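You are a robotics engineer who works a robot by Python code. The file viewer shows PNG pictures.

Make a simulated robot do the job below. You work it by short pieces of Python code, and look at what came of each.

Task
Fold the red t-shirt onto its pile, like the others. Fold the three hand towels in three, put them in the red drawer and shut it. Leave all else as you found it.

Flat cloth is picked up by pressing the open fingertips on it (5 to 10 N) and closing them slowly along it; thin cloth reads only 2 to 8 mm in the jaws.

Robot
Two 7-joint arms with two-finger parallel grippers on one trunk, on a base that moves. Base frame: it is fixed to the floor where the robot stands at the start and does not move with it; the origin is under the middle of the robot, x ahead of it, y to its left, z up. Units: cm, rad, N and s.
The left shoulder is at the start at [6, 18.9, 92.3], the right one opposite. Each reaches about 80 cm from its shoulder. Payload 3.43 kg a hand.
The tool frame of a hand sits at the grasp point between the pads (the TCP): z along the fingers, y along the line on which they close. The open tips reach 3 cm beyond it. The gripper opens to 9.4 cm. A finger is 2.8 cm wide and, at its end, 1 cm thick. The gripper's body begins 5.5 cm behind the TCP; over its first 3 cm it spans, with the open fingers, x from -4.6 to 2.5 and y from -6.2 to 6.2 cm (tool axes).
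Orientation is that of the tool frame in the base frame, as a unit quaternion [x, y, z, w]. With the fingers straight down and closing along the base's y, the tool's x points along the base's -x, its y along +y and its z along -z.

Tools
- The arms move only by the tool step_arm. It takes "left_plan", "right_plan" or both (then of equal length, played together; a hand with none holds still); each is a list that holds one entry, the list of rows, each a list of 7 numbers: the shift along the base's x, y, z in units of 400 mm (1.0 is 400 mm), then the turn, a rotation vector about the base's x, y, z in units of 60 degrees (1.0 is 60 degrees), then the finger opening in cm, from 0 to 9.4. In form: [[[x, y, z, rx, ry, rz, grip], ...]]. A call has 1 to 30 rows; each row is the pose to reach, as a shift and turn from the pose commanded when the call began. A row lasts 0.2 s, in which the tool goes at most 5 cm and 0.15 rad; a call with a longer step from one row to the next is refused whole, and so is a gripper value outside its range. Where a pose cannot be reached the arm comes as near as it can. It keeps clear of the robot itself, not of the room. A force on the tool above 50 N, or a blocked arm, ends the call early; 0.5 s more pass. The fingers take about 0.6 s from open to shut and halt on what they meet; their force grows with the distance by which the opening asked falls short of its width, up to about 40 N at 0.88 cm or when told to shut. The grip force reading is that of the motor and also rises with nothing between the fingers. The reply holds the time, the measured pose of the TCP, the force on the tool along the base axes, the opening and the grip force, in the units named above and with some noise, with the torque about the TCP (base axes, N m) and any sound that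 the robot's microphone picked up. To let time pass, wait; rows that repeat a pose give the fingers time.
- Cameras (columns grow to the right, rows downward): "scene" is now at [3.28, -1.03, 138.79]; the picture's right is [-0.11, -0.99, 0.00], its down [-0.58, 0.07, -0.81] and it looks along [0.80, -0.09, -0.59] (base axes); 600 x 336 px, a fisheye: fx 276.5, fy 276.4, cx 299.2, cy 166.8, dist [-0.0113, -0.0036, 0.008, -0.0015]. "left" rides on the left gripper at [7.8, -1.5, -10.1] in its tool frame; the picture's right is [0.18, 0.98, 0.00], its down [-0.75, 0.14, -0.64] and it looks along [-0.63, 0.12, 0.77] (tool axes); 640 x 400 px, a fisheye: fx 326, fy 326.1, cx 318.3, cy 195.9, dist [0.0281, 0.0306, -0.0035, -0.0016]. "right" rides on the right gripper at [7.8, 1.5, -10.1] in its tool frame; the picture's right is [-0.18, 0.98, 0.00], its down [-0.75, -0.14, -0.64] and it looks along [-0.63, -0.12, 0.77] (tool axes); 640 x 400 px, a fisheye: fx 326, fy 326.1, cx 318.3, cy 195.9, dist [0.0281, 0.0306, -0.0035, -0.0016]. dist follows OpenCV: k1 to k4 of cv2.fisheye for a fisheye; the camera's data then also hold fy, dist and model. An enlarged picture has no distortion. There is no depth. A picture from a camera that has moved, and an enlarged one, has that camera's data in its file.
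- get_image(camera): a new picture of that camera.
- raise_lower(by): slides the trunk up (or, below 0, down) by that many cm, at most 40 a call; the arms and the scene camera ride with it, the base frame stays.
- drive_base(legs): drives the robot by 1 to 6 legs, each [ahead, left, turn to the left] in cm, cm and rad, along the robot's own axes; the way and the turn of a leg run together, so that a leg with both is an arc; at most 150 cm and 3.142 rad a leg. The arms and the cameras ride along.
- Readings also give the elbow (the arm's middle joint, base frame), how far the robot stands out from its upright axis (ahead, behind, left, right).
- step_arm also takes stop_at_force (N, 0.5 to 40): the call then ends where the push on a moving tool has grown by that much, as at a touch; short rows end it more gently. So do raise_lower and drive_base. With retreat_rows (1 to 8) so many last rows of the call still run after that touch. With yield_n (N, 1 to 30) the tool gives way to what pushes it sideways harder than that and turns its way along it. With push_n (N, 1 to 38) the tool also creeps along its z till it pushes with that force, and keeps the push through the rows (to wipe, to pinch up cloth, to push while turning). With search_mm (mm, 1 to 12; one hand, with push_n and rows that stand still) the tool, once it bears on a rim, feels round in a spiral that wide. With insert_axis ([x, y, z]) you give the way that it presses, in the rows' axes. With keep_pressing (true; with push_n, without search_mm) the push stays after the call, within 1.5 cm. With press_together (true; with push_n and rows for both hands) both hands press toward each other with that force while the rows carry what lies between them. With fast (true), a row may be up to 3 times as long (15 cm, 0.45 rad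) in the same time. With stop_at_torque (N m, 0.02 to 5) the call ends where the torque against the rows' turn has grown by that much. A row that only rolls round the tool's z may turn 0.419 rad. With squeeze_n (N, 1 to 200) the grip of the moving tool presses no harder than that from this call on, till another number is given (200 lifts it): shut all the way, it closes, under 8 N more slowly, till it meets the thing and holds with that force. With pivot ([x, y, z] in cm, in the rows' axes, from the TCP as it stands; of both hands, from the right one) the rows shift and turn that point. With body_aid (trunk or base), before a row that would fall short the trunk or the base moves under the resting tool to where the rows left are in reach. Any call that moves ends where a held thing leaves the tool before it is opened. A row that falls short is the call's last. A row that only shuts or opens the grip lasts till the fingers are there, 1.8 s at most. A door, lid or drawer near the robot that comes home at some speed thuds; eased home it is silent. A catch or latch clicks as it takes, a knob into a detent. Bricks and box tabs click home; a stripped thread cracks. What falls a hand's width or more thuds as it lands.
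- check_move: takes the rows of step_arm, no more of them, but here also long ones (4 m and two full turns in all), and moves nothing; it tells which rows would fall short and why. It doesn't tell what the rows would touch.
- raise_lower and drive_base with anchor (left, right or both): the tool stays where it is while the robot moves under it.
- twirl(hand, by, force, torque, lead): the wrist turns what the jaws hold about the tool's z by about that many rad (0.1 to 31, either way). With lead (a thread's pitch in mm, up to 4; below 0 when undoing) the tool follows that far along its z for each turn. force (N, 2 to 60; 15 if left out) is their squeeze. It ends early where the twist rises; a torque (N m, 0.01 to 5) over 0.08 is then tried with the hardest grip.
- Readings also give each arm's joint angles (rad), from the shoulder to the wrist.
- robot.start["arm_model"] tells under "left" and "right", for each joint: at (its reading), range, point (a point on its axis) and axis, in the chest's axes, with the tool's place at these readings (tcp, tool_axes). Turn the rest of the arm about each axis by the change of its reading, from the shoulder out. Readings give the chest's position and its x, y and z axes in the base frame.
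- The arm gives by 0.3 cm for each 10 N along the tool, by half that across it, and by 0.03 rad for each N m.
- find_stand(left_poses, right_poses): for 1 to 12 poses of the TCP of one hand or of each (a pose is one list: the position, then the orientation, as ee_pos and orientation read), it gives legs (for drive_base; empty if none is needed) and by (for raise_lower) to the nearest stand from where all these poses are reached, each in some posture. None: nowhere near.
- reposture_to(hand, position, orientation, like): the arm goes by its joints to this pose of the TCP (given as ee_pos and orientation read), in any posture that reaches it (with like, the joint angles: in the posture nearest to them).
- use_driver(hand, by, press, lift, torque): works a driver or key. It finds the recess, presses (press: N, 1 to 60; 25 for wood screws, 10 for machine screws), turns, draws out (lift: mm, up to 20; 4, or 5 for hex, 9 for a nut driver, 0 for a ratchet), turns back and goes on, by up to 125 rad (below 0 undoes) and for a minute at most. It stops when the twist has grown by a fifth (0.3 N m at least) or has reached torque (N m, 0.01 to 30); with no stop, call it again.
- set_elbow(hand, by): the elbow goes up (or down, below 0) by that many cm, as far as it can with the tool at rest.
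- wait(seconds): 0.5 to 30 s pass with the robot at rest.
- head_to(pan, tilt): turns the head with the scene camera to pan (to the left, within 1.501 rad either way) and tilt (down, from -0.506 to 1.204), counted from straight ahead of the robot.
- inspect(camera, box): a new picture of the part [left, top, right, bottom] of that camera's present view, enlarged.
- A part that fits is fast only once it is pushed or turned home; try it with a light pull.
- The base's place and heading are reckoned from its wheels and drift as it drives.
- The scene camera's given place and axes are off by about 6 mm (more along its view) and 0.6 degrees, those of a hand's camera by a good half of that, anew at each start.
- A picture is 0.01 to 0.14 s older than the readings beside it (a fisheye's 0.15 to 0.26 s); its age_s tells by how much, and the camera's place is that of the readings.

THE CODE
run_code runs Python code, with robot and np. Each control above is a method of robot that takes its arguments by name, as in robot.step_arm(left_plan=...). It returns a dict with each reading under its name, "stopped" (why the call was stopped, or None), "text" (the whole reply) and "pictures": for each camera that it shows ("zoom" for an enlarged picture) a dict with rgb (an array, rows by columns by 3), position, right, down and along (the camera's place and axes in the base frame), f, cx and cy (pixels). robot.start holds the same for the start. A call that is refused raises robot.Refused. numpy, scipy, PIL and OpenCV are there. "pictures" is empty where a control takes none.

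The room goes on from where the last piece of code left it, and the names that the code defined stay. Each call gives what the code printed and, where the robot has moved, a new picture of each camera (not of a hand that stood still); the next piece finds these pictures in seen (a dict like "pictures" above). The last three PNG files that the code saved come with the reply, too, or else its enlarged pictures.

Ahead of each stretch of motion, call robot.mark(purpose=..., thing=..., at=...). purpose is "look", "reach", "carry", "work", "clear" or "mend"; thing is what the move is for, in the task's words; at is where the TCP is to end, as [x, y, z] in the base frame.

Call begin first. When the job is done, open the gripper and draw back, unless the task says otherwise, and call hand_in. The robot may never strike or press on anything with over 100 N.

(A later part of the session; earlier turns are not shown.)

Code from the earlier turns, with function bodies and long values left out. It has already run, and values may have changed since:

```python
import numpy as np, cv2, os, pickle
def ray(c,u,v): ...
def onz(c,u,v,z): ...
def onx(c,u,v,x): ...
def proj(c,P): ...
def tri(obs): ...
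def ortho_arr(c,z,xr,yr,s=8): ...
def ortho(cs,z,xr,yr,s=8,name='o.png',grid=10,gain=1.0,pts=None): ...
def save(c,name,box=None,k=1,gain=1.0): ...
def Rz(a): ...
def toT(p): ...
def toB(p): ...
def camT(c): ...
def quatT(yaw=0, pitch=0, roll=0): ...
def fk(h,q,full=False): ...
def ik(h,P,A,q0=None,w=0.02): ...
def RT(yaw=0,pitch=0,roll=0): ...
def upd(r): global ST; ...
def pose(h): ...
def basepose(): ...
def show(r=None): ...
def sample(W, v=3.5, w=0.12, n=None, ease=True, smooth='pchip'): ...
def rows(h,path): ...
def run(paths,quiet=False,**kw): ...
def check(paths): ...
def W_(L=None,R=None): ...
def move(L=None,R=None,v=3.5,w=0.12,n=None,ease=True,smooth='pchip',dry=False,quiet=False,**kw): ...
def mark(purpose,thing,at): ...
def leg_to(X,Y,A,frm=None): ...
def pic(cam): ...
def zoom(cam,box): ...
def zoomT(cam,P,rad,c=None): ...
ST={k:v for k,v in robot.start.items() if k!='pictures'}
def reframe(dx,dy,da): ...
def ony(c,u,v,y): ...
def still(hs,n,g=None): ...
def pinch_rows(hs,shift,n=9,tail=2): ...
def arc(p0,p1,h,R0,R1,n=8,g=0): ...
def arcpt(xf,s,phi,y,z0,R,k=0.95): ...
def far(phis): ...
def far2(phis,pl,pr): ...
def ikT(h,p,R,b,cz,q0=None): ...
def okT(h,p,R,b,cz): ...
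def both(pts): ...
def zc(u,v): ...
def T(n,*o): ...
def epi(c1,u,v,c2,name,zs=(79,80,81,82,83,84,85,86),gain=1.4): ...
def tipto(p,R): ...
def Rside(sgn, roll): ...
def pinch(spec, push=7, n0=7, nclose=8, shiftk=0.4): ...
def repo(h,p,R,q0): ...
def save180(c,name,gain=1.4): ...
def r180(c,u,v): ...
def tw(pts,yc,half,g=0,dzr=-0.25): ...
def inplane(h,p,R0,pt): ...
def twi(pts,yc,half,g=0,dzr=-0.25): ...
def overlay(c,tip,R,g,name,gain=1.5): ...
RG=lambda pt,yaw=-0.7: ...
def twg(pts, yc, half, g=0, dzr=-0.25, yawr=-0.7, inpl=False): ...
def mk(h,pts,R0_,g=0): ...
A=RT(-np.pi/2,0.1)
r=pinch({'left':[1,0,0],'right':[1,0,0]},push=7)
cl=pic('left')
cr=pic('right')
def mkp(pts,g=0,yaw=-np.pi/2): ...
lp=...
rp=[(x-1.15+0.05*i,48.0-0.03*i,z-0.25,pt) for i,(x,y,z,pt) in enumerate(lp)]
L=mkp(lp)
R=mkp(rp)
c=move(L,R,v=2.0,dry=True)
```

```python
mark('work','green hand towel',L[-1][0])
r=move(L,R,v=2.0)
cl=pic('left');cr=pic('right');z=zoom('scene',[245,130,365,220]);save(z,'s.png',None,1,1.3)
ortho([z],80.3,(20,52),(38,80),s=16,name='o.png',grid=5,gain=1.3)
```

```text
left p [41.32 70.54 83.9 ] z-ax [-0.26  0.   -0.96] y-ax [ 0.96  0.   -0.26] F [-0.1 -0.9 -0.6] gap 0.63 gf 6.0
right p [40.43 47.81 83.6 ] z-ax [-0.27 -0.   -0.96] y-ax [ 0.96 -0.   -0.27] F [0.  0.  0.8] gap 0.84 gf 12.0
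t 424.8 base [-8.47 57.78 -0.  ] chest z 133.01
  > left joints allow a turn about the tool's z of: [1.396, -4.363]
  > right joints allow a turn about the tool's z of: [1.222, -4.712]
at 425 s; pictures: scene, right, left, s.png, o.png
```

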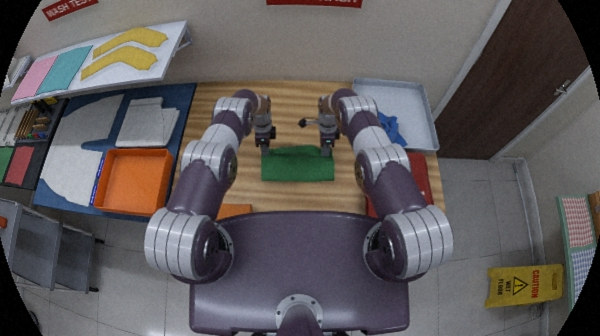

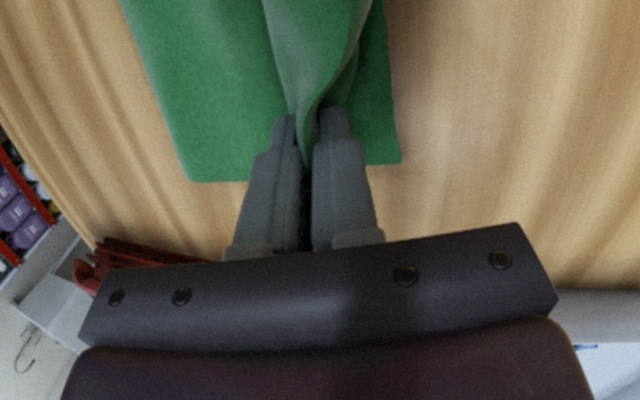

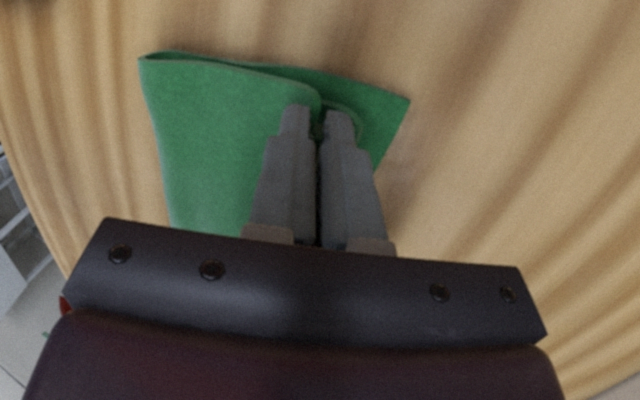

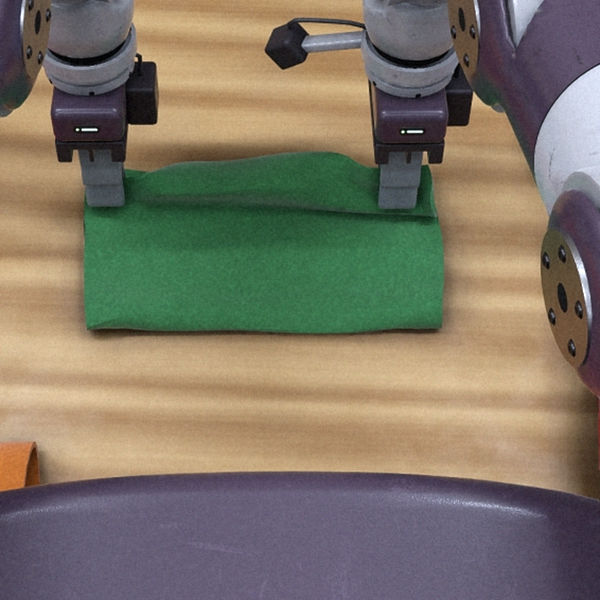

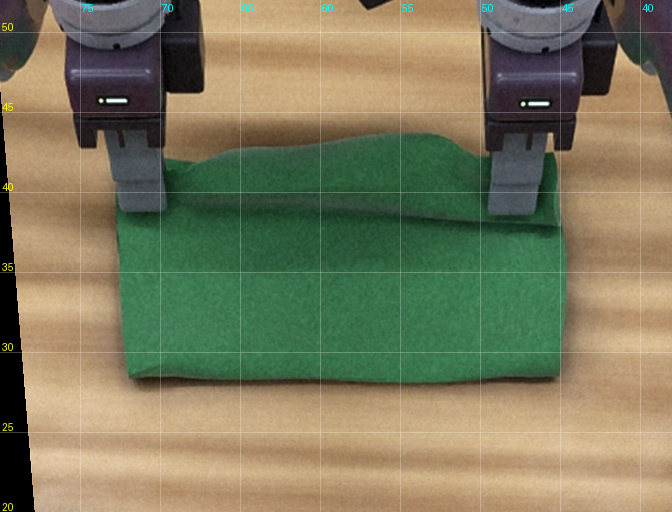

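```python
zr=zoom('right',[200,0,440,200]);save(zr,'r.png',None,1,1.6)
zs=zoom('scene',[295,138,345,175]);save(zs,'s.png',None,1,1.6)
zl=zoom('left',[230,30,430,190]);save(zl,'l.png',None,1,1.6)
```

```text
at 425 s; pictures: r.png, s.png, l.png
```

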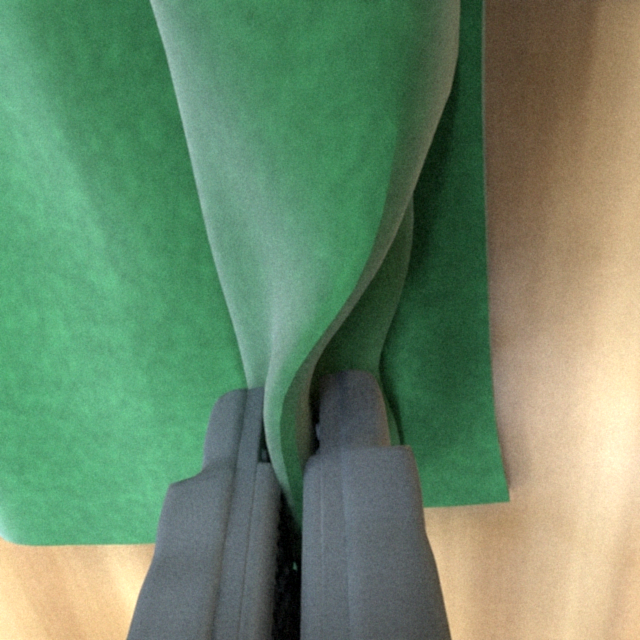

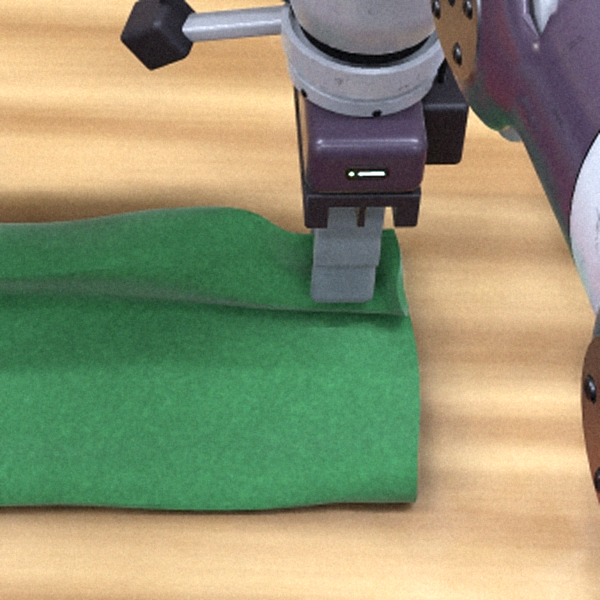

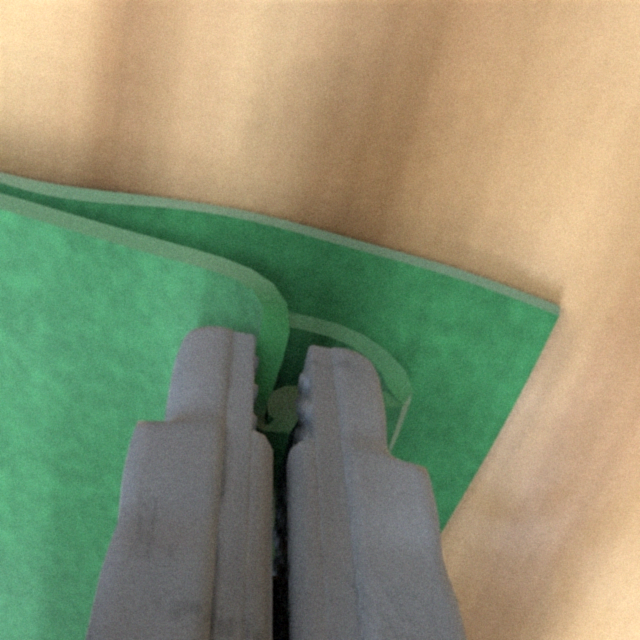

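```python
lp=[(40.8,70.7,81.2,-.26,0),(41.2,70.8,81.2,-.25,0),(42.2,70.8,81.1,-.22,2.6),(44.8,70.8,82.6,-.13,3.5),(46,70.6,87,-.02,3.5),(45,70,94,0.05,3.5)]
rp=[(40.7,47.8,81.4,-.26,0),(41.8,47.8,81.3,-.23,0),(42.8,47.8,80.9,-.2,2.6),(45.2,47.8,82.4,-.12,3.5),(46.2,47.8,87,-.02,4),(45,47.5,94,0.05,4.5)]
L=mkp(lp);R=mkp(rp)
c=move(L,R,v=1.5,dry=True);print(c['text'][:600])
if 'every row' in c['text']:
    mark('clear','green hand towel',L[-1][0])
    r=move(L[:2],R[:2],v=0.8,quiet=True)
    r=move(L[2:],R[2:],v=1.6)
    cl=pic('left');cr=pic('right');z=zoom('scene',[245,130,365,220]);save(z,'s.png',None,1,1.3)
    ortho([z],80.3,(20,52),(38,80),s=16,name='o.png',grid=5,gain=1.3)
```

```text
15 rows: every row is in reach
every row is in reach
left p [44.8  70.11 97.03] z-ax [ 0.06 -0.01 -1.  ] y-ax [ 1.   -0.01  0.06] F [0.  0.5 0.1] gap 3.46 gf 0.0
right p [44.79 47.45 97.  ] z-ax [ 0.04 -0.   -1.  ] y-ax [ 1.   -0.    0.04] F [ 0.2  0.  -0.3] gap 4.37 gf 0.2
t 429.4 base [-8.47 57.78 -0.  ] chest z 132.98
  > left joints allow a turn about the tool's z of: [1.571, -4.363]
  > right joints allow a turn about the tool's z of: [1.222, -4.712]
at 429 s; pictures: scene, right, left, s.png, o.png
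```

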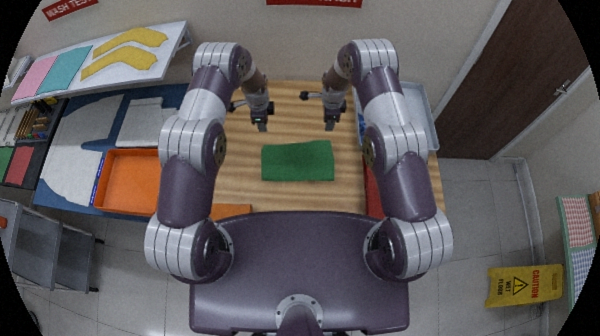

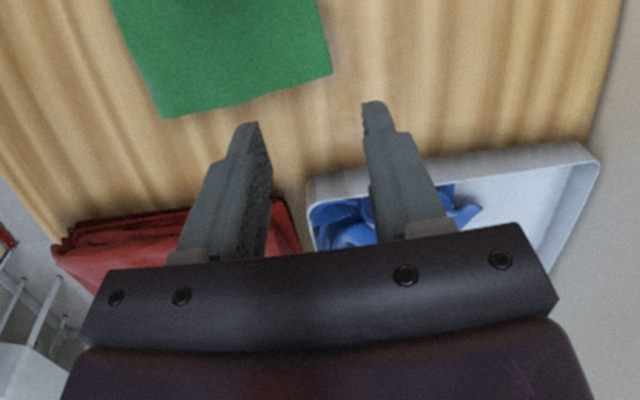

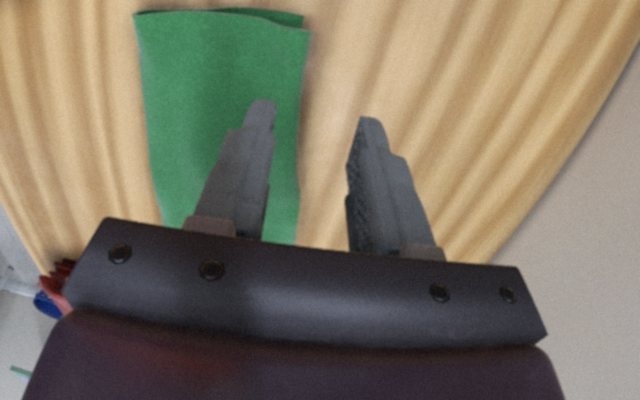

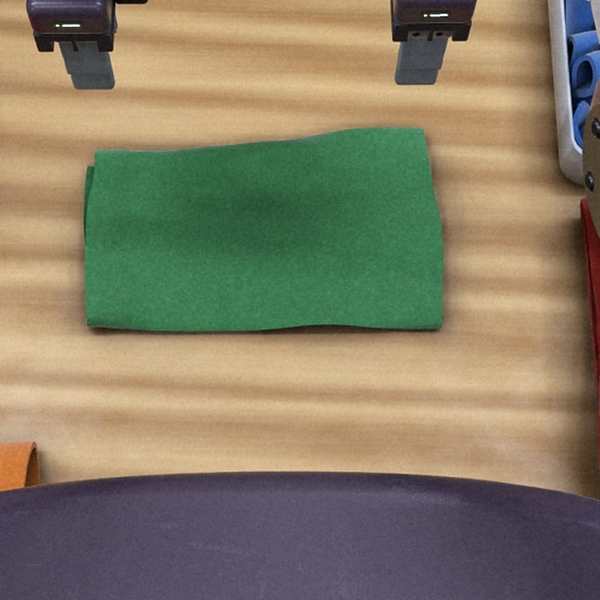

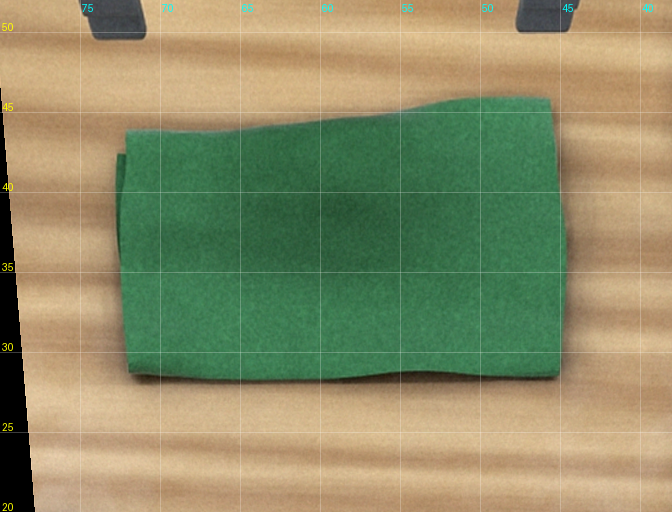

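```python
A=RT(-np.pi/2,0.1)
L=[(tipto([34,70,89],A),A,4.8),(tipto([30.1,69.9,83.5],A),A,4.8)];R=[(tipto([34,47.4,89],A),A,4.8),(tipto([30.1,47.3,83.3],A),A,4.8)]
c=move(L,R,v=2.5,dry=True);print(c['text'][:200])
mark('mend','green hand towel',L[-1][0])
r=move(L,R,v=2.5)
cl=pic('left');cr=pic('right')
overlay(cl,[30.1,69.9,79.0],A,4.8,'l.png');overlay(cr,[30.1,47.3,78.8],A,4.8,'r.png')
```

```text
10 rows: every row is in reach
every row is in reach
left p [29.74 69.86 86.47] z-ax [ 0.1  0.  -1. ] y-ax [1.  0.  0.1] F [0.3 0.5 0.7] gap 4.77 gf 0.1
right p [29.71 47.36 86.31] z-ax [ 0.11 -0.   -0.99] y-ax [ 0.99 -0.    0.11] F [ 0.2 -0.3 -0.4] gap 4.66 gf 0.0
t 431.7 base [-8.47 57.78 -0.  ] chest z 133.01
  > left joints allow a turn about the tool's z of: [4.538, -4.189]
  > right joints allow a turn about the tool's z of: [1.047, -6.283]
at 432 s; pictures: scene, right, left, l.png, r.png
```

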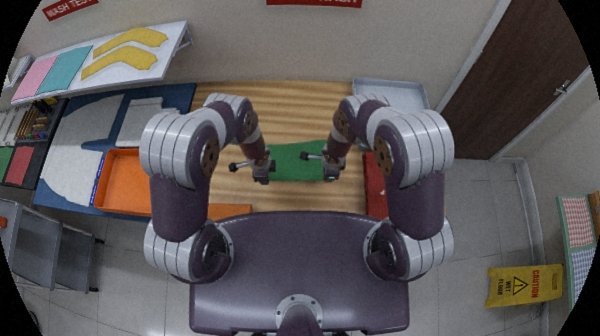

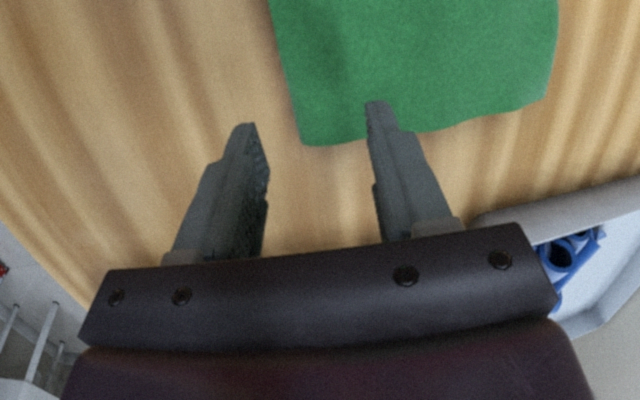

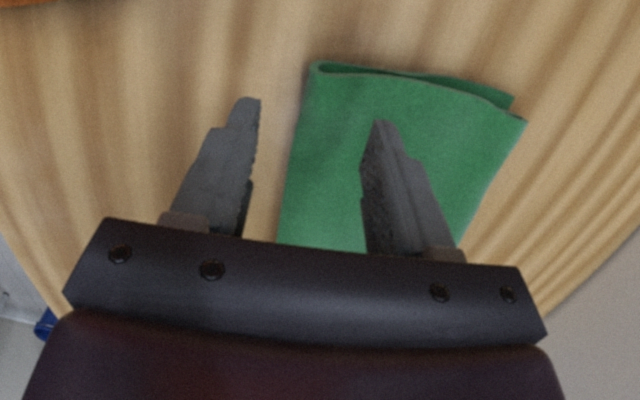

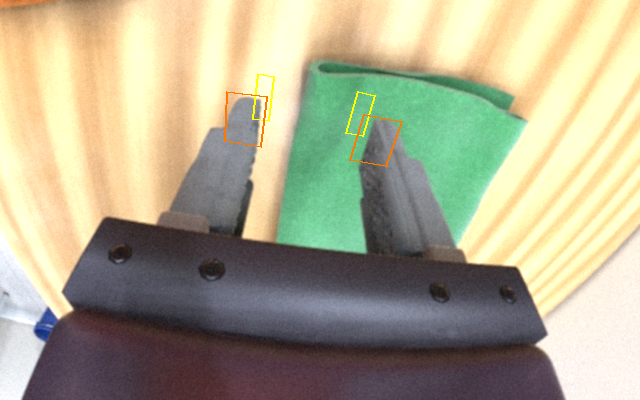

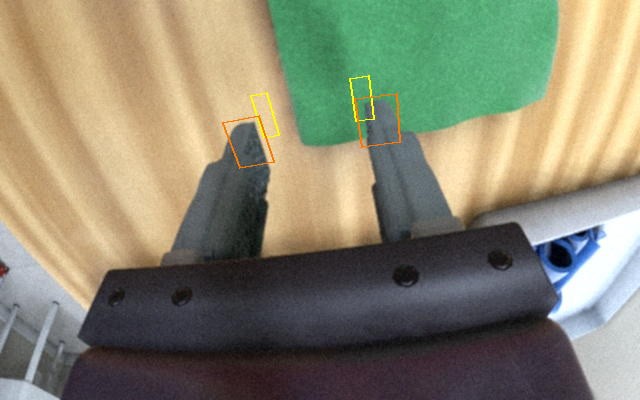

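```python
for n,c,u,v,zz in (('L near',cl,303,90,79.4),('L near2',cl,280,200,79.4),('L corner',cl,310,64,79.6),('L far fold',cl,528,122,80.0),('L B corner',cl,515,97,78.8),('R near',cr,300,138,79.4),('R near2',cr,276,30,79.4),('R far',cr,547,95,80),('R far2',cr,558,10,80)):
    print(n,onz(c,u,v,zz))
zl=zoom('left',[290,40,550,160]);save(zl,'l.png',None,1,1.6)
```

```text
L near [29.34 70.99 79.4 ]
L near2 [29.03 62.82 79.4 ]
L corner [29.44 72.61 79.6 ]
L far fold [44.65 72.09 80.  ]
L B corner [43.61 73.19 78.8 ]
R near [28.95 45.8  79.4 ]
R near2 [29.12 52.27 79.4 ]
R far [45.54 46.05 80.  ]
R far2 [45.51 51.67 80.  ]
at 432 s; pictures: l.png
```

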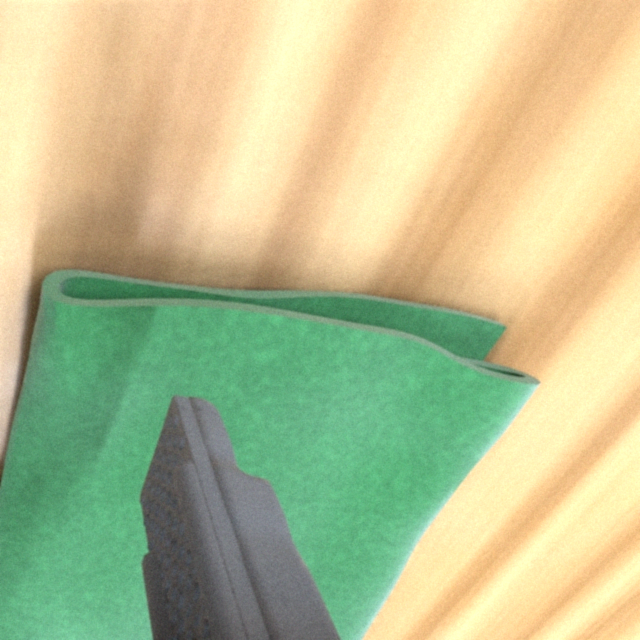

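```python
L=[(tipto([31.0,70.4,79.9],A),A,4.8)];R=[(tipto([30.7,47.3,79.7],A),A,4.8)]
r=move(L,R,v=1.2,quiet=True)
mark('mend','green hand towel',[32.8,70.4,82])
r=pinch({'left':[1,0,0],'right':[1,0,0]},push=7)
cl=pic('left');cr=pic('right');save(cl,'l.png',(160,0,640,300),2,1.5);save(cr,'r.png',(160,0,640,300),2,1.5)
```

```text
left p [32.63 70.35 81.71] z-ax [ 0.1  -0.   -0.99] y-ax [ 0.99 -0.    0.1 ] F [-1.6  0.3  6.9] gap 0.78 gf 6.6
right p [32.49 47.31 81.54] z-ax [ 0.1  -0.   -0.99] y-ax [0.99 0.   0.1 ] F [-1.6  1.6  6.8] gap 1.07 gf 37.2
t 436.9 base [-8.47 57.78 -0.  ] chest z 132.99
  > left joints allow a turn about the tool's z of: [4.363, -4.363]
  > right joints allow a turn about the tool's z of: [1.047, -6.283]
at 437 s; pictures: scene, right, left, l.png, r.png
```

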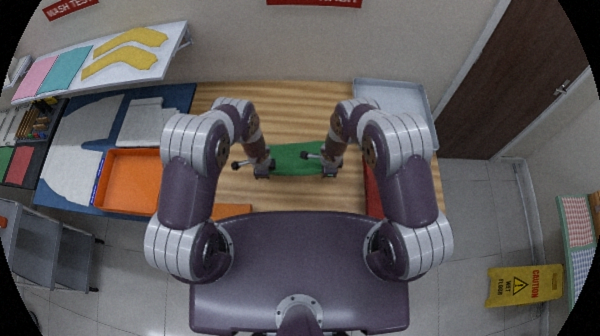

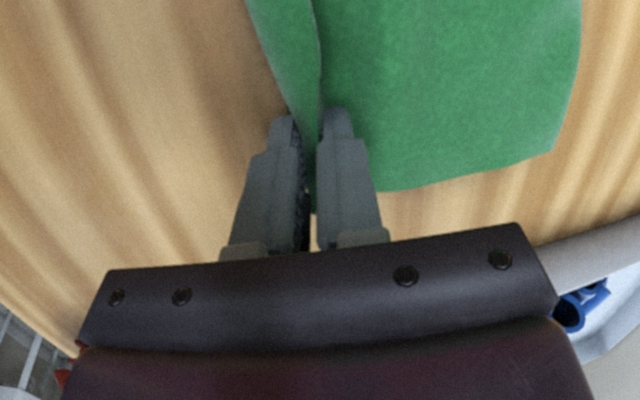

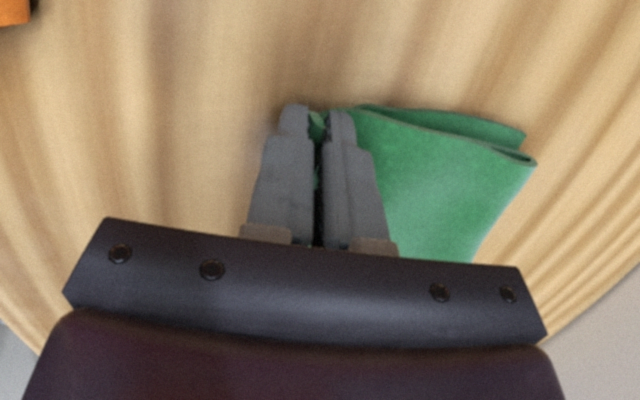

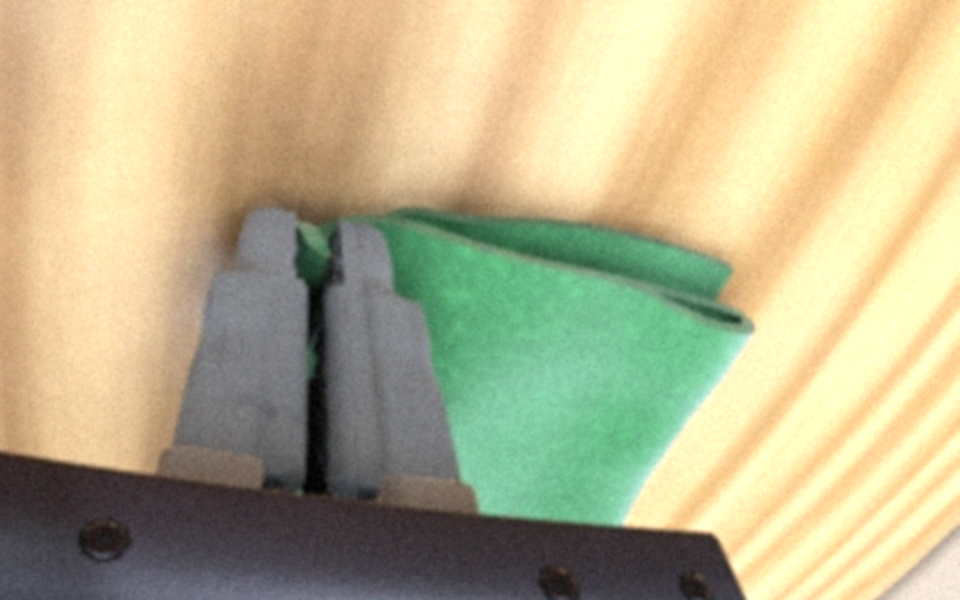

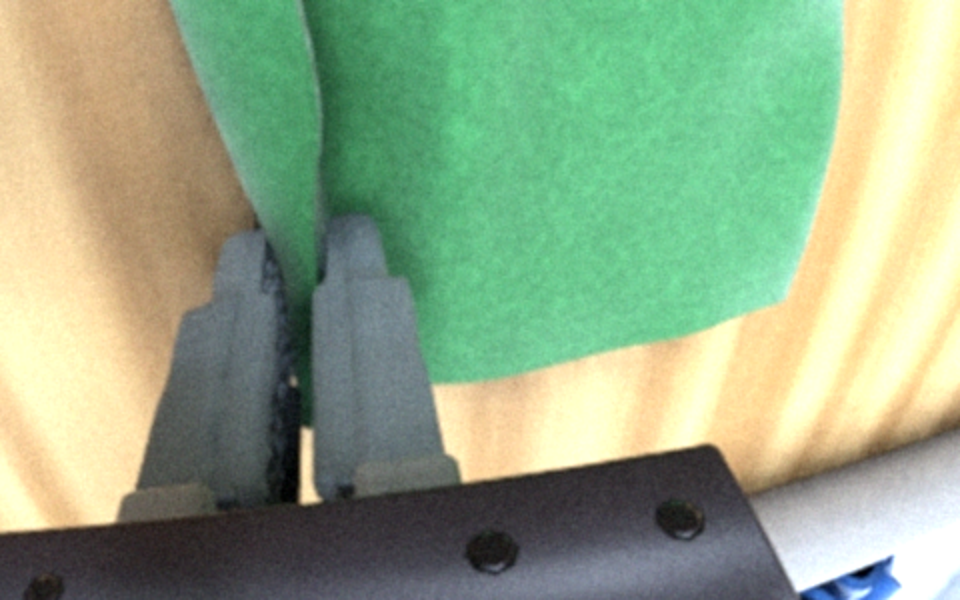

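```python
lp=[(33.6,70.35,81,.1),(36.5,70.35,87,.08),(37.5,70.35,94,.05),(35.5,70.35,101,.03),(33.5,70.35,106,0)]
rp=[(x-0.15,47.35,z-0.2,pt) for (x,y,z,pt) in lp]
L=mkp(lp);R=mkp(rp)
c=move(L,R,v=3.0,dry=True);print(c['text'][:200])
mark('mend','green hand towel',L[-1][0])
r=move(L,R,v=3.0)
cl=pic('left');cr=pic('right');z=zoom('scene',[240,90,370,220]);save(z,'s.png',None,1,1.3)
```

```text
12 rows: every row is in reach
every row is in reach
left p [ 33.66  70.41 108.84] z-ax [-0. -0. -1.] y-ax [ 1. -0. -0.] F [-0.1 -0.5 -0.1] gap 0.42 gf 40.5
right p [ 33.37  47.31 108.61] z-ax [ 0.  0. -1.] y-ax [ 1. -0.  0.] F [ 0.2  0.9 -0.8] gap 0.94 gf 32.1
t 439.8 base [-8.47 57.78 -0.  ] chest z 133.46
  > left joints allow a turn about the tool's z of: [1.571, -4.363]
  > right joints allow a turn about the tool's z of: [1.222, -4.712]
at 441 s; pictures: scene, right, left, s.png
```

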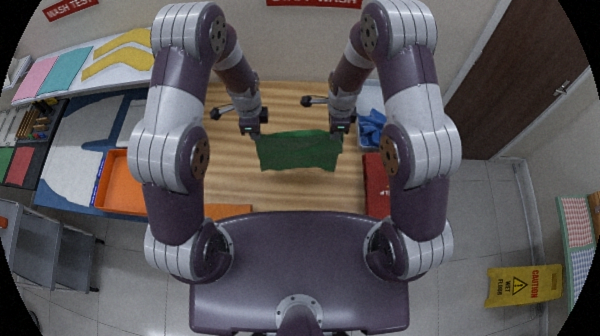

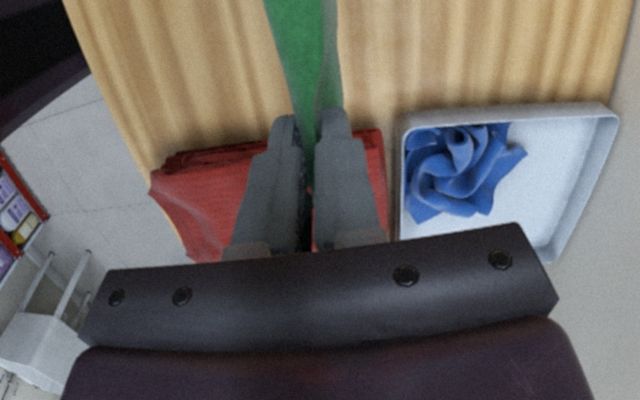

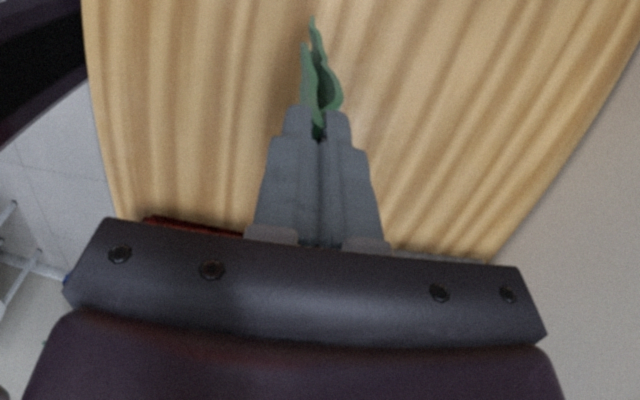

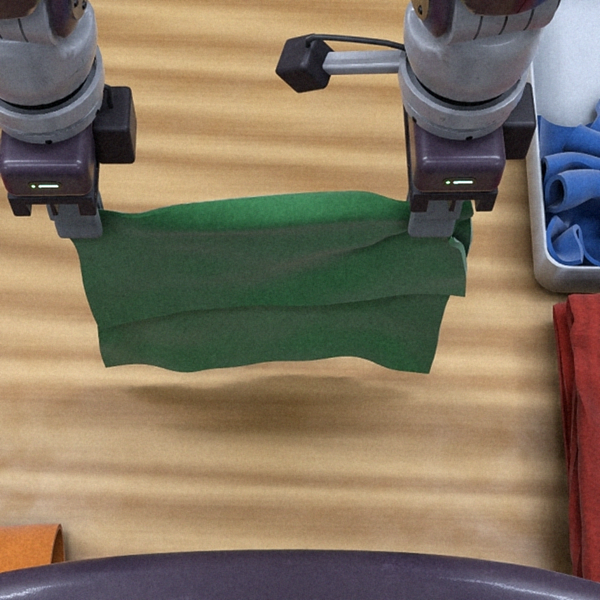

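```python
z=zoom('scene',[240,90,370,220]);cl=pic('left');cr=pic('right')
save(z,'s.png',None,1,1.3)
zl=zoom('left',[255,0,385,150]);save(zl,'l.png',None,1,1.6)
for X in (32.3,33,33.7):
    print(X,[np.round(onx(z,u,v,X),1) for u,v in ((100,328),(280,308),(465,295),(106,366),(280,362),(430,372))])
```

```text
32.3 [array([32.3, 71.5, 90.6]), array([32.3, 57.5, 94.1]), array([32.3, 43.9, 96.2]), array([32.3, 71.9, 83.2]), array([32.3, 57.4, 84. ]), array([32.3, 44.8, 81.9])]
33 [array([33. , 71.7, 89.1]), array([33. , 57.5, 92.7]), array([33. , 43.7, 94.8]), array([33. , 72.1, 81.6]), array([33. , 57.4, 82.4]), array([33. , 44.6, 80.3])]
33.7 [array([33.7, 71.9, 87.6]), array([33.7, 57.5, 91.2]), array([33.7, 43.5, 93.5]), array([33.7, 72.4, 80. ]), array([33.7, 57.4, 80.8]), array([33.7, 44.4, 78.6])]
at 442 s; pictures: s.png, l.png
```

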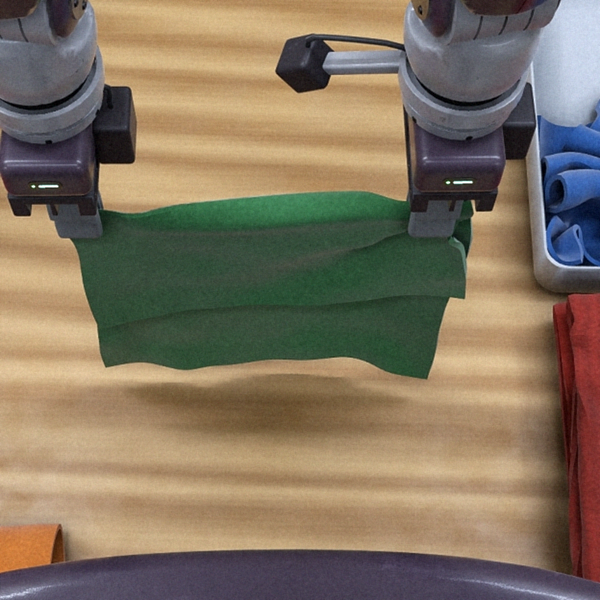

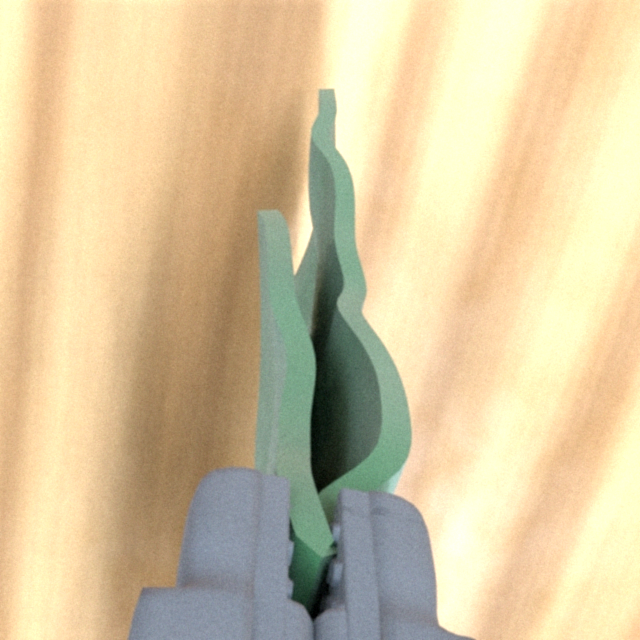

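```python
T('B left',(z,100,328),(zl,270,212));T('long left',(z,106,366),(zl,327,90))
print(pose('left')[0],pose('right')[0])
print(T('tipL',(z,80,238),(cl,296,112)))
```

```text
B left [32.38 71.48 90.42] [0.01, 0.01]
long left [33.55 72.41 80.21] [0.07, 0.07]
[ 33.66  70.41 108.84] [ 33.37  47.31 108.61]
tipL [ 32.44  71.14 104.21] [0.14, 0.14]
[ 32.44  71.14 104.21]
at 442 s; pictures: none, as the robot has not moved
```

```python
X0=35.3
lp=[(X0,70.3,78.45+25.6,.03),(X0+5,70.3,78.45+21.8,.08),(X0+12.8,70.2,78.45+16.2,.15)]
rp=[(X0,47.4,78.15+24.8,.03),(X0+5,47.5,78.15+20.7,.08),(X0+12.8,47.6,78.15+13.8,.15)]
L=mkp(lp);R=mkp(rp)
c=move(L,R,v=1.6,dry=True);print(c['text'][:200])
mark('mend','green hand towel',L[-1][0])
r=move(L,R,v=1.6)
cl=pic('left');cr=pic('right');z=zoom('scene',[245,100,365,220]);save(z,'s.png',None,1,1.3)
ortho([z],78.7,(25,58),(38,80),s=16,name='o.png',grid=5,gain=1.3)
```

```text
15 rows: every row is in reach
every row is in reach
left p [47.66 70.21 97.56] z-ax [ 0.14  0.01 -0.99] y-ax [0.99 0.   0.14] F [0.  0.3 0.1] gap 0.42 gf 39.9
right p [47.65 47.55 94.82] z-ax [ 0.14 -0.   -0.99] y-ax [0.99 0.   0.14] F [ 0.2  0.7 -0.3] gap 0.94 gf 31.3
t 445.6 base [-8.47 57.78 -0.  ] chest z 133.47
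  > left joints allow a turn about the tool's z of: [1.571, -4.363]
  > right joints allow a turn about the tool's z of: [1.222, -4.712]
at 446 s; pictures: scene, right, left, s.png, o.png
```

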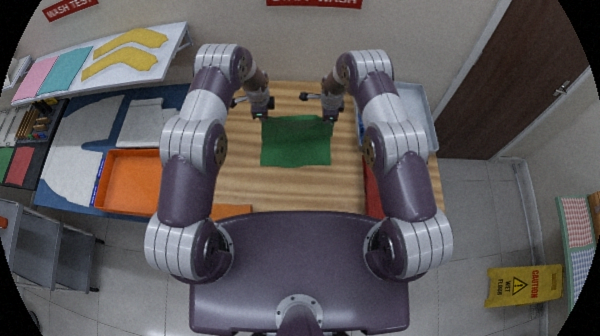

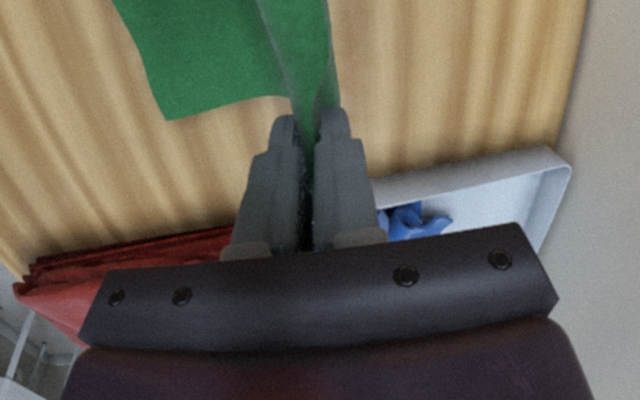

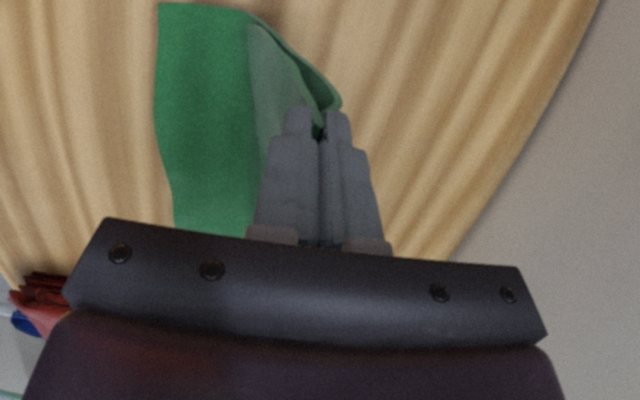

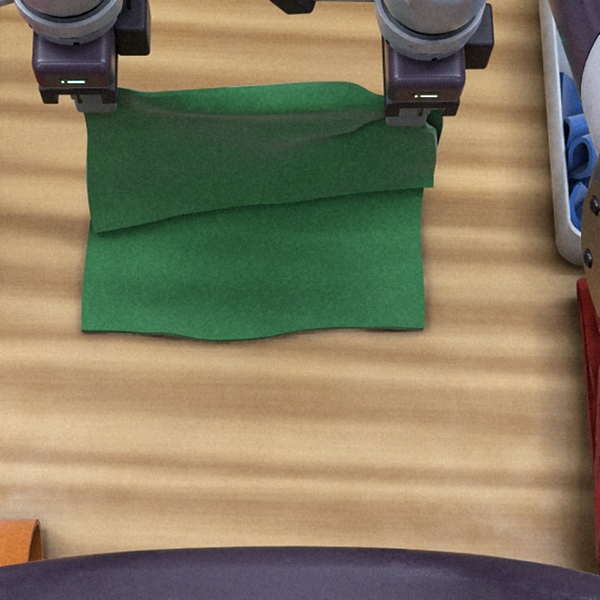

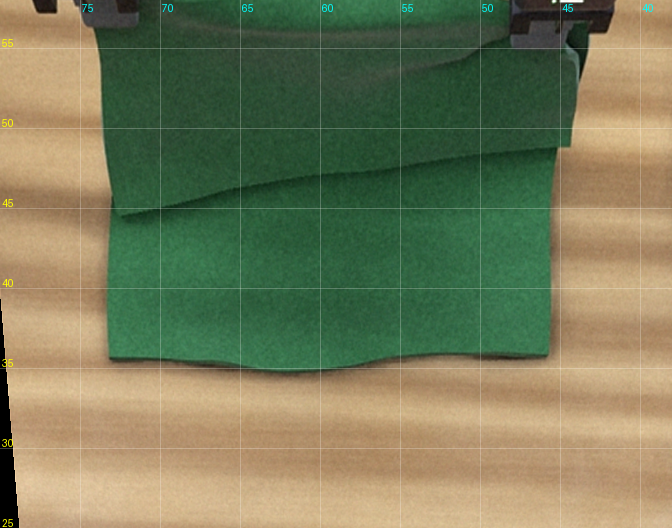

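```python
lp=[(48.0,70.3,78.45+13.2,.15),(45.2,70.4,78.45+9.6,.2),(40.8,70.6,78.45+5.3,.28),(37.0,70.8,78.45+2.0,.35)]
rp=[(49.1,47.7,78.15+10.8,.15),(46.8,47.9,78.15+8.0,.2),(43.0,48.1,78.15+4.8,.28),(39.2,48.3,78.15+2.1,.35)]
L=mkp(lp);R=mkp(rp)
c=move(L,R,v=1.4,dry=True);print(c['text'][:200])
mark('mend','green hand towel',L[-1][0])
r=move(L,R,v=1.4)
cl=pic('left');cr=pic('right');z=zoom('scene',[245,100,365,220]);save(z,'s.png',None,1,1.3)
save(cl,'l.png',(160,0,640,300),2,1.5);save(cr,'r.png',(160,0,640,300),2,1.5)
```

```text
16 rows: every row is in reach
every row is in reach
left p [35.9  70.76 83.35] z-ax [ 0.34  0.   -0.94] y-ax [ 0.94 -0.    0.34] F [0.4 0.9 1.1] gap 0.42 gf 40.3
right p [38.22 48.34 83.1 ] z-ax [ 0.35  0.   -0.94] y-ax [ 0.94 -0.    0.35] F [ 0.2  0.3 -0.6] gap 0.9 gf 30.5
t 450.6 base [-8.47 57.78 -0.  ] chest z 133.16
  > left joints allow a turn about the tool's z of: [4.363, -3.665]
  > right joints allow a turn about the tool's z of: [0.698, -6.283]
at 451 s; pictures: scene, right, left, s.png, l.png, r.png
```

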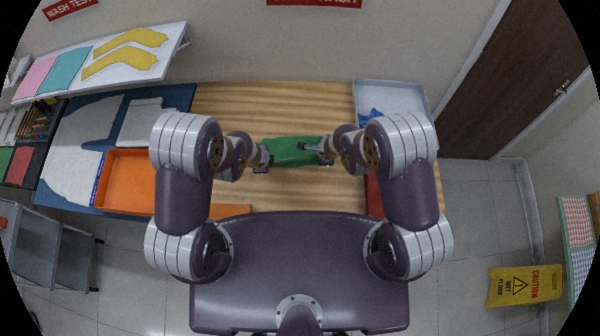

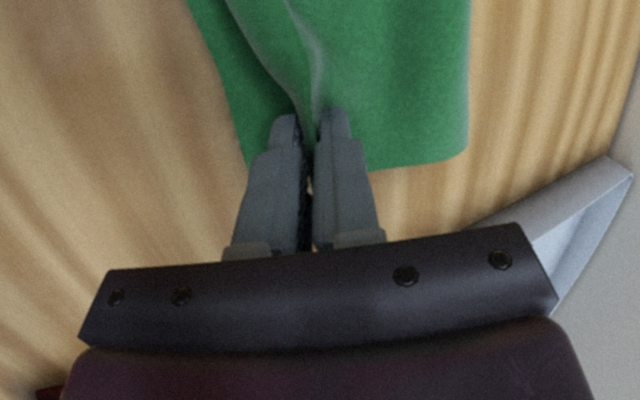

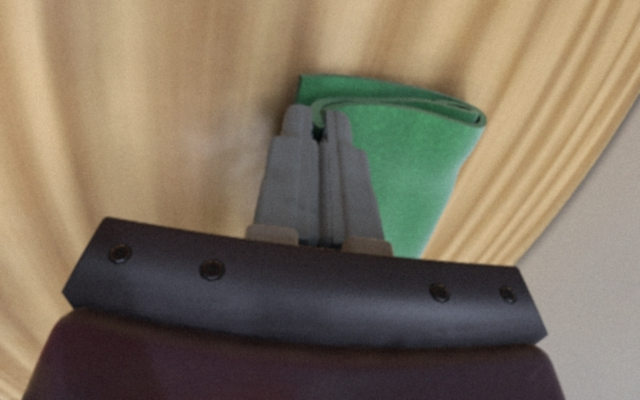

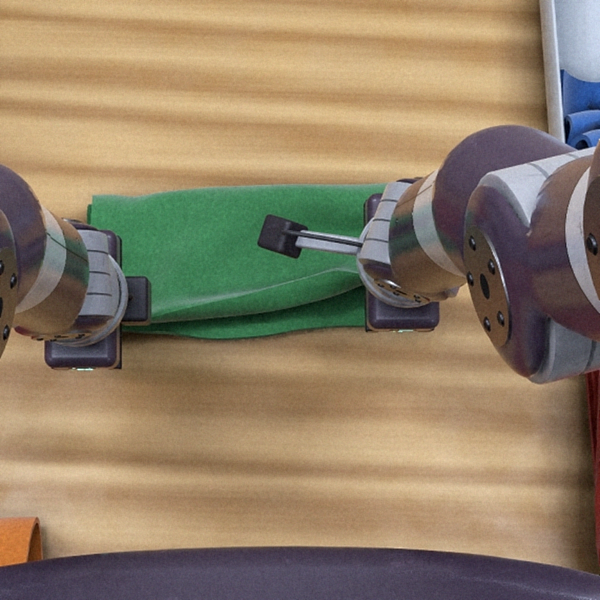

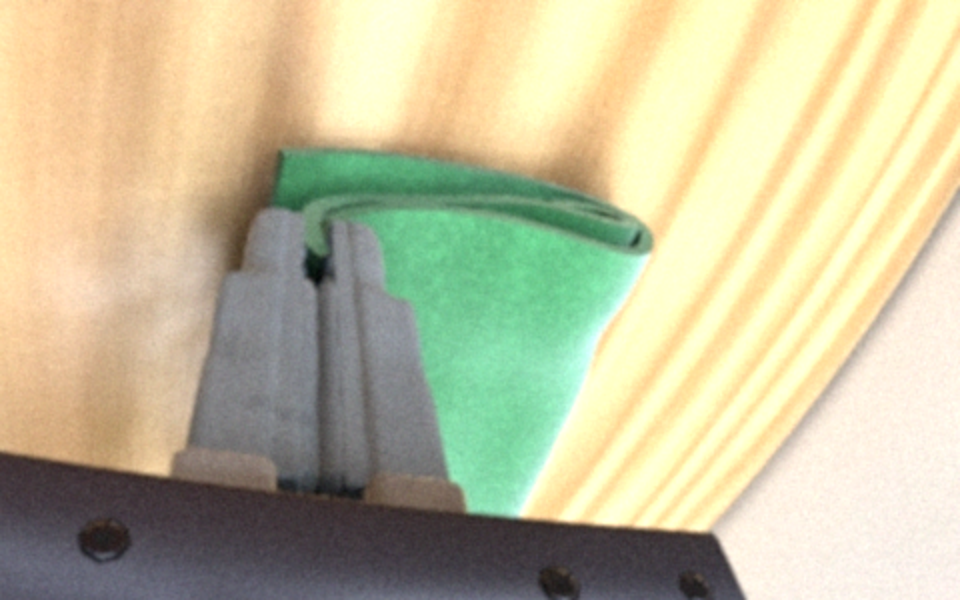

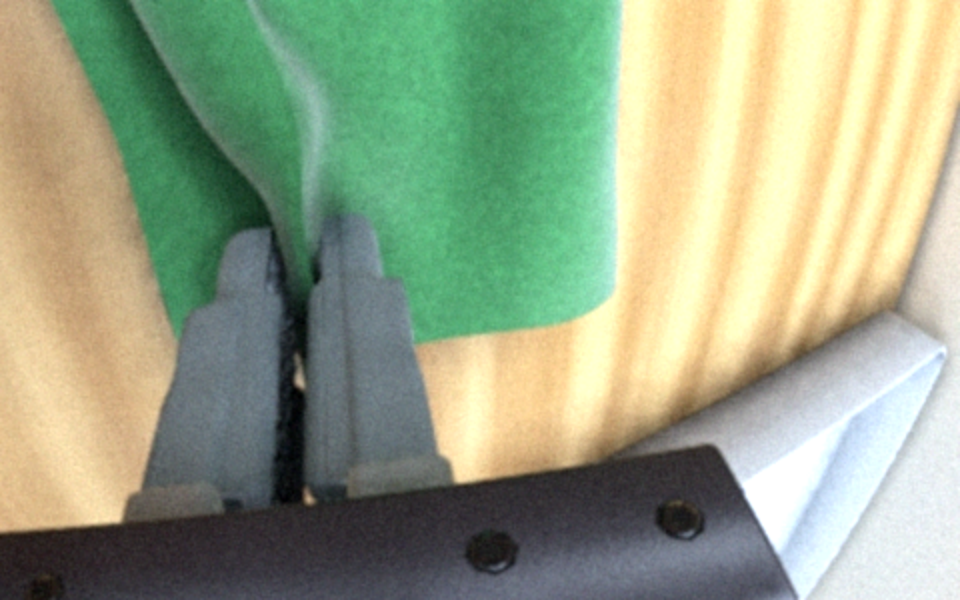

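```python
lp=[(36.6,70.9,80.6,.35,2.2),(35.4,70.9,82.6,.3,3.2),(34.6,70.8,87,.18,3.4),(36,70.5,97,0.1,3.4)]
rp=[(38.2,48.3,80.3,.35,2.6),(35.6,48.3,81.8,.3,3.5),(34.4,48.2,87,.18,4.2),(36,47,97,0.1,5.0)]
L=mkp(lp);R=mkp(rp)
c=move(L,R,v=1.8,dry=True);print(c['text'][:200])
mark('clear','green hand towel',L[-1][0])
r=move(L,R,v=1.8)
cl=pic('left');cr=pic('right');z=zoom('scene',[245,100,365,220]);save(z,'s.png',None,1,1.3)
ortho([z],79.8,(25,58),(38,80),s=16,name='o.png',grid=5,gain=1.3)
zr=zoom('right',[390,100,600,290]);save(zr,'r.png',None,1,1.3)
```

```text
14 rows: every row is in reach
every row is in reach
left p [35.74 70.5  99.98] z-ax [ 0.11 -0.   -0.99] y-ax [0.99 0.   0.11] F [0.4 0.6 0.7] gap 3.23 gf 0.1
right p [ 35.7   46.97 100.  ] z-ax [ 0.1   0.   -0.99] y-ax [0.99 0.01 0.1 ] F [ 0.3 -0.3 -0.3] gap 4.91 gf 0.0
t 454.0 base [-8.47 57.78 -0.  ] chest z 133.87
  > left joints allow a turn about the tool's z of: [1.92, -4.363]
  > right joints allow a turn about the tool's z of: [1.047, -5.061]
at 454 s; pictures: scene, right, left, s.png, o.png, r.png
```

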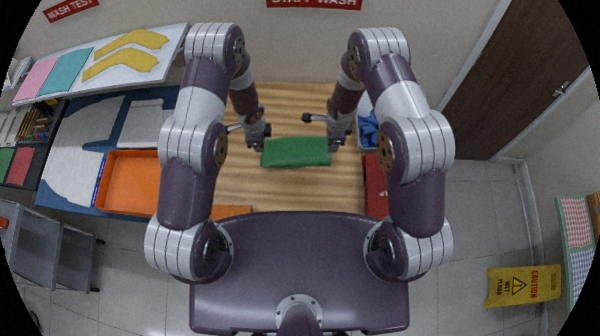

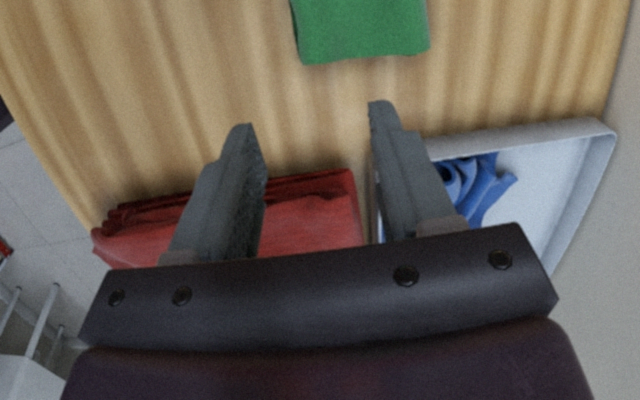

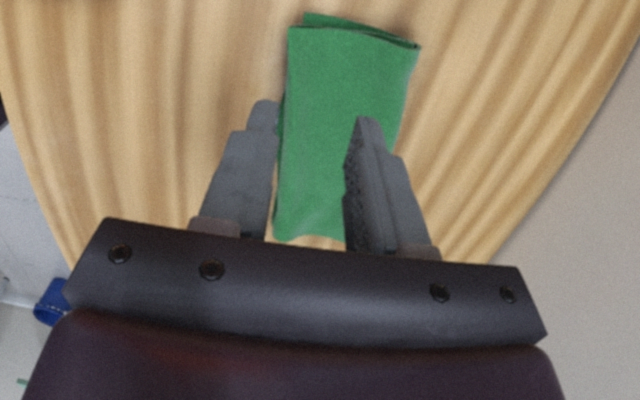

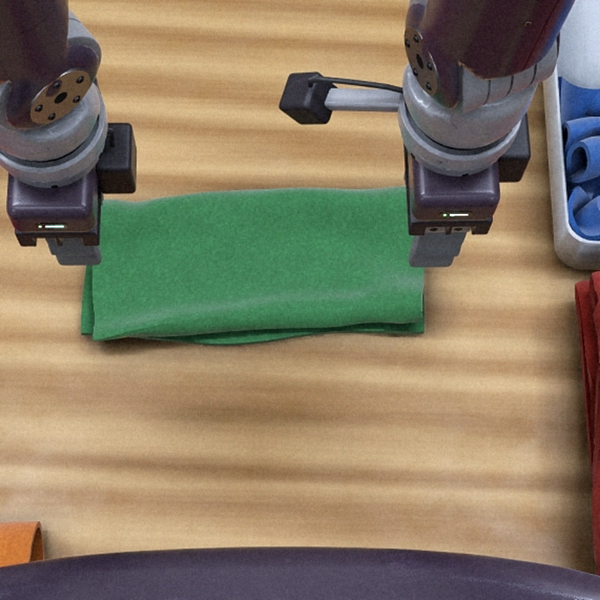

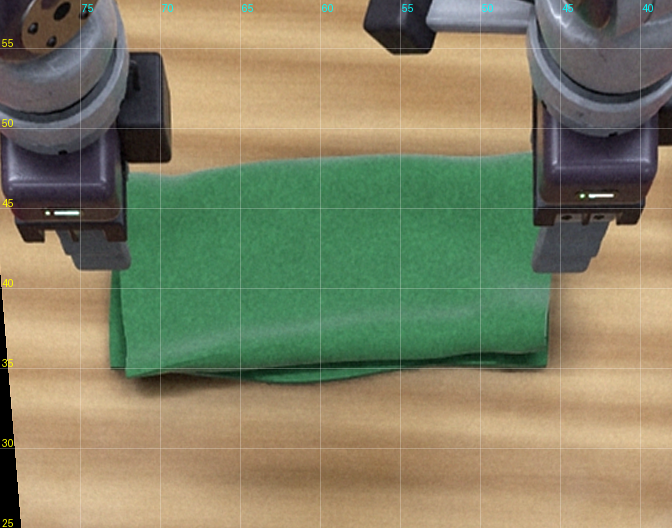

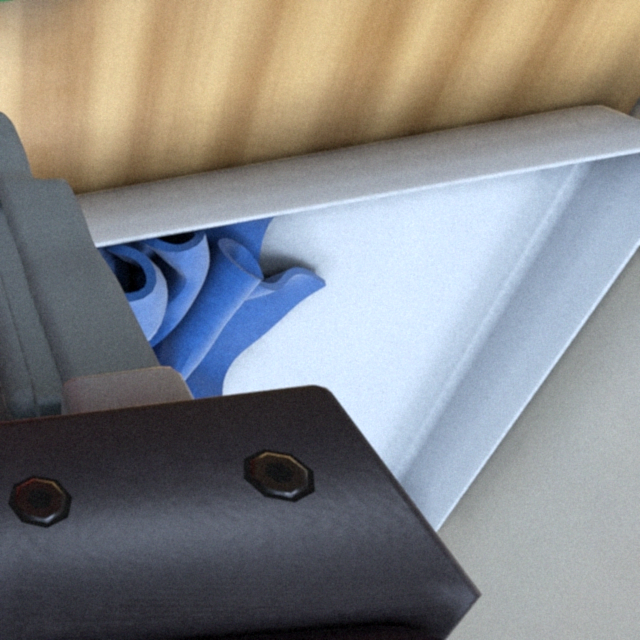

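```python
A=RT(-np.pi/2,0.12)
R=[(tipto([42,36,99],A),A,5.2),(tipto([49,21,99],A),A,5.2)]
c=move(None,R,v=3.5,dry=True);print(c['text'][:200])
mark('reach','blue hand towel',R[-1][0])
r=move(None,R,v=3.5)
cr=pic('right');cs=pic('scene')
zr=zoom('right',[240,0,480,240]);save(zr,'r.png',None,1,1.2)
ortho([cr],79.2,(38,72),(-3,36),s=20,name='o.png',grid=5,gain=1.2)
```

```text
11 rows: every row is in reach
every row is in reach
left p [35.75 70.42 99.95] z-ax [ 0.11 -0.   -0.99] y-ax [0.99 0.   0.11] F [0.4 0.4 0.4] gap 3.23 gf 0.1
right p [ 48.63  20.98 101.99] z-ax [ 0.12  0.   -0.99] y-ax [ 0.99 -0.    0.12] F [-0.3  0.4 -0.5] gap 5.23 gf 0.1
t 457.3 base [-8.47 57.78 -0.  ] chest z 133.88
  > right joints allow a turn about the tool's z of: [1.745, -4.014]
at 457 s; pictures: scene, right, r.png, o.png
```

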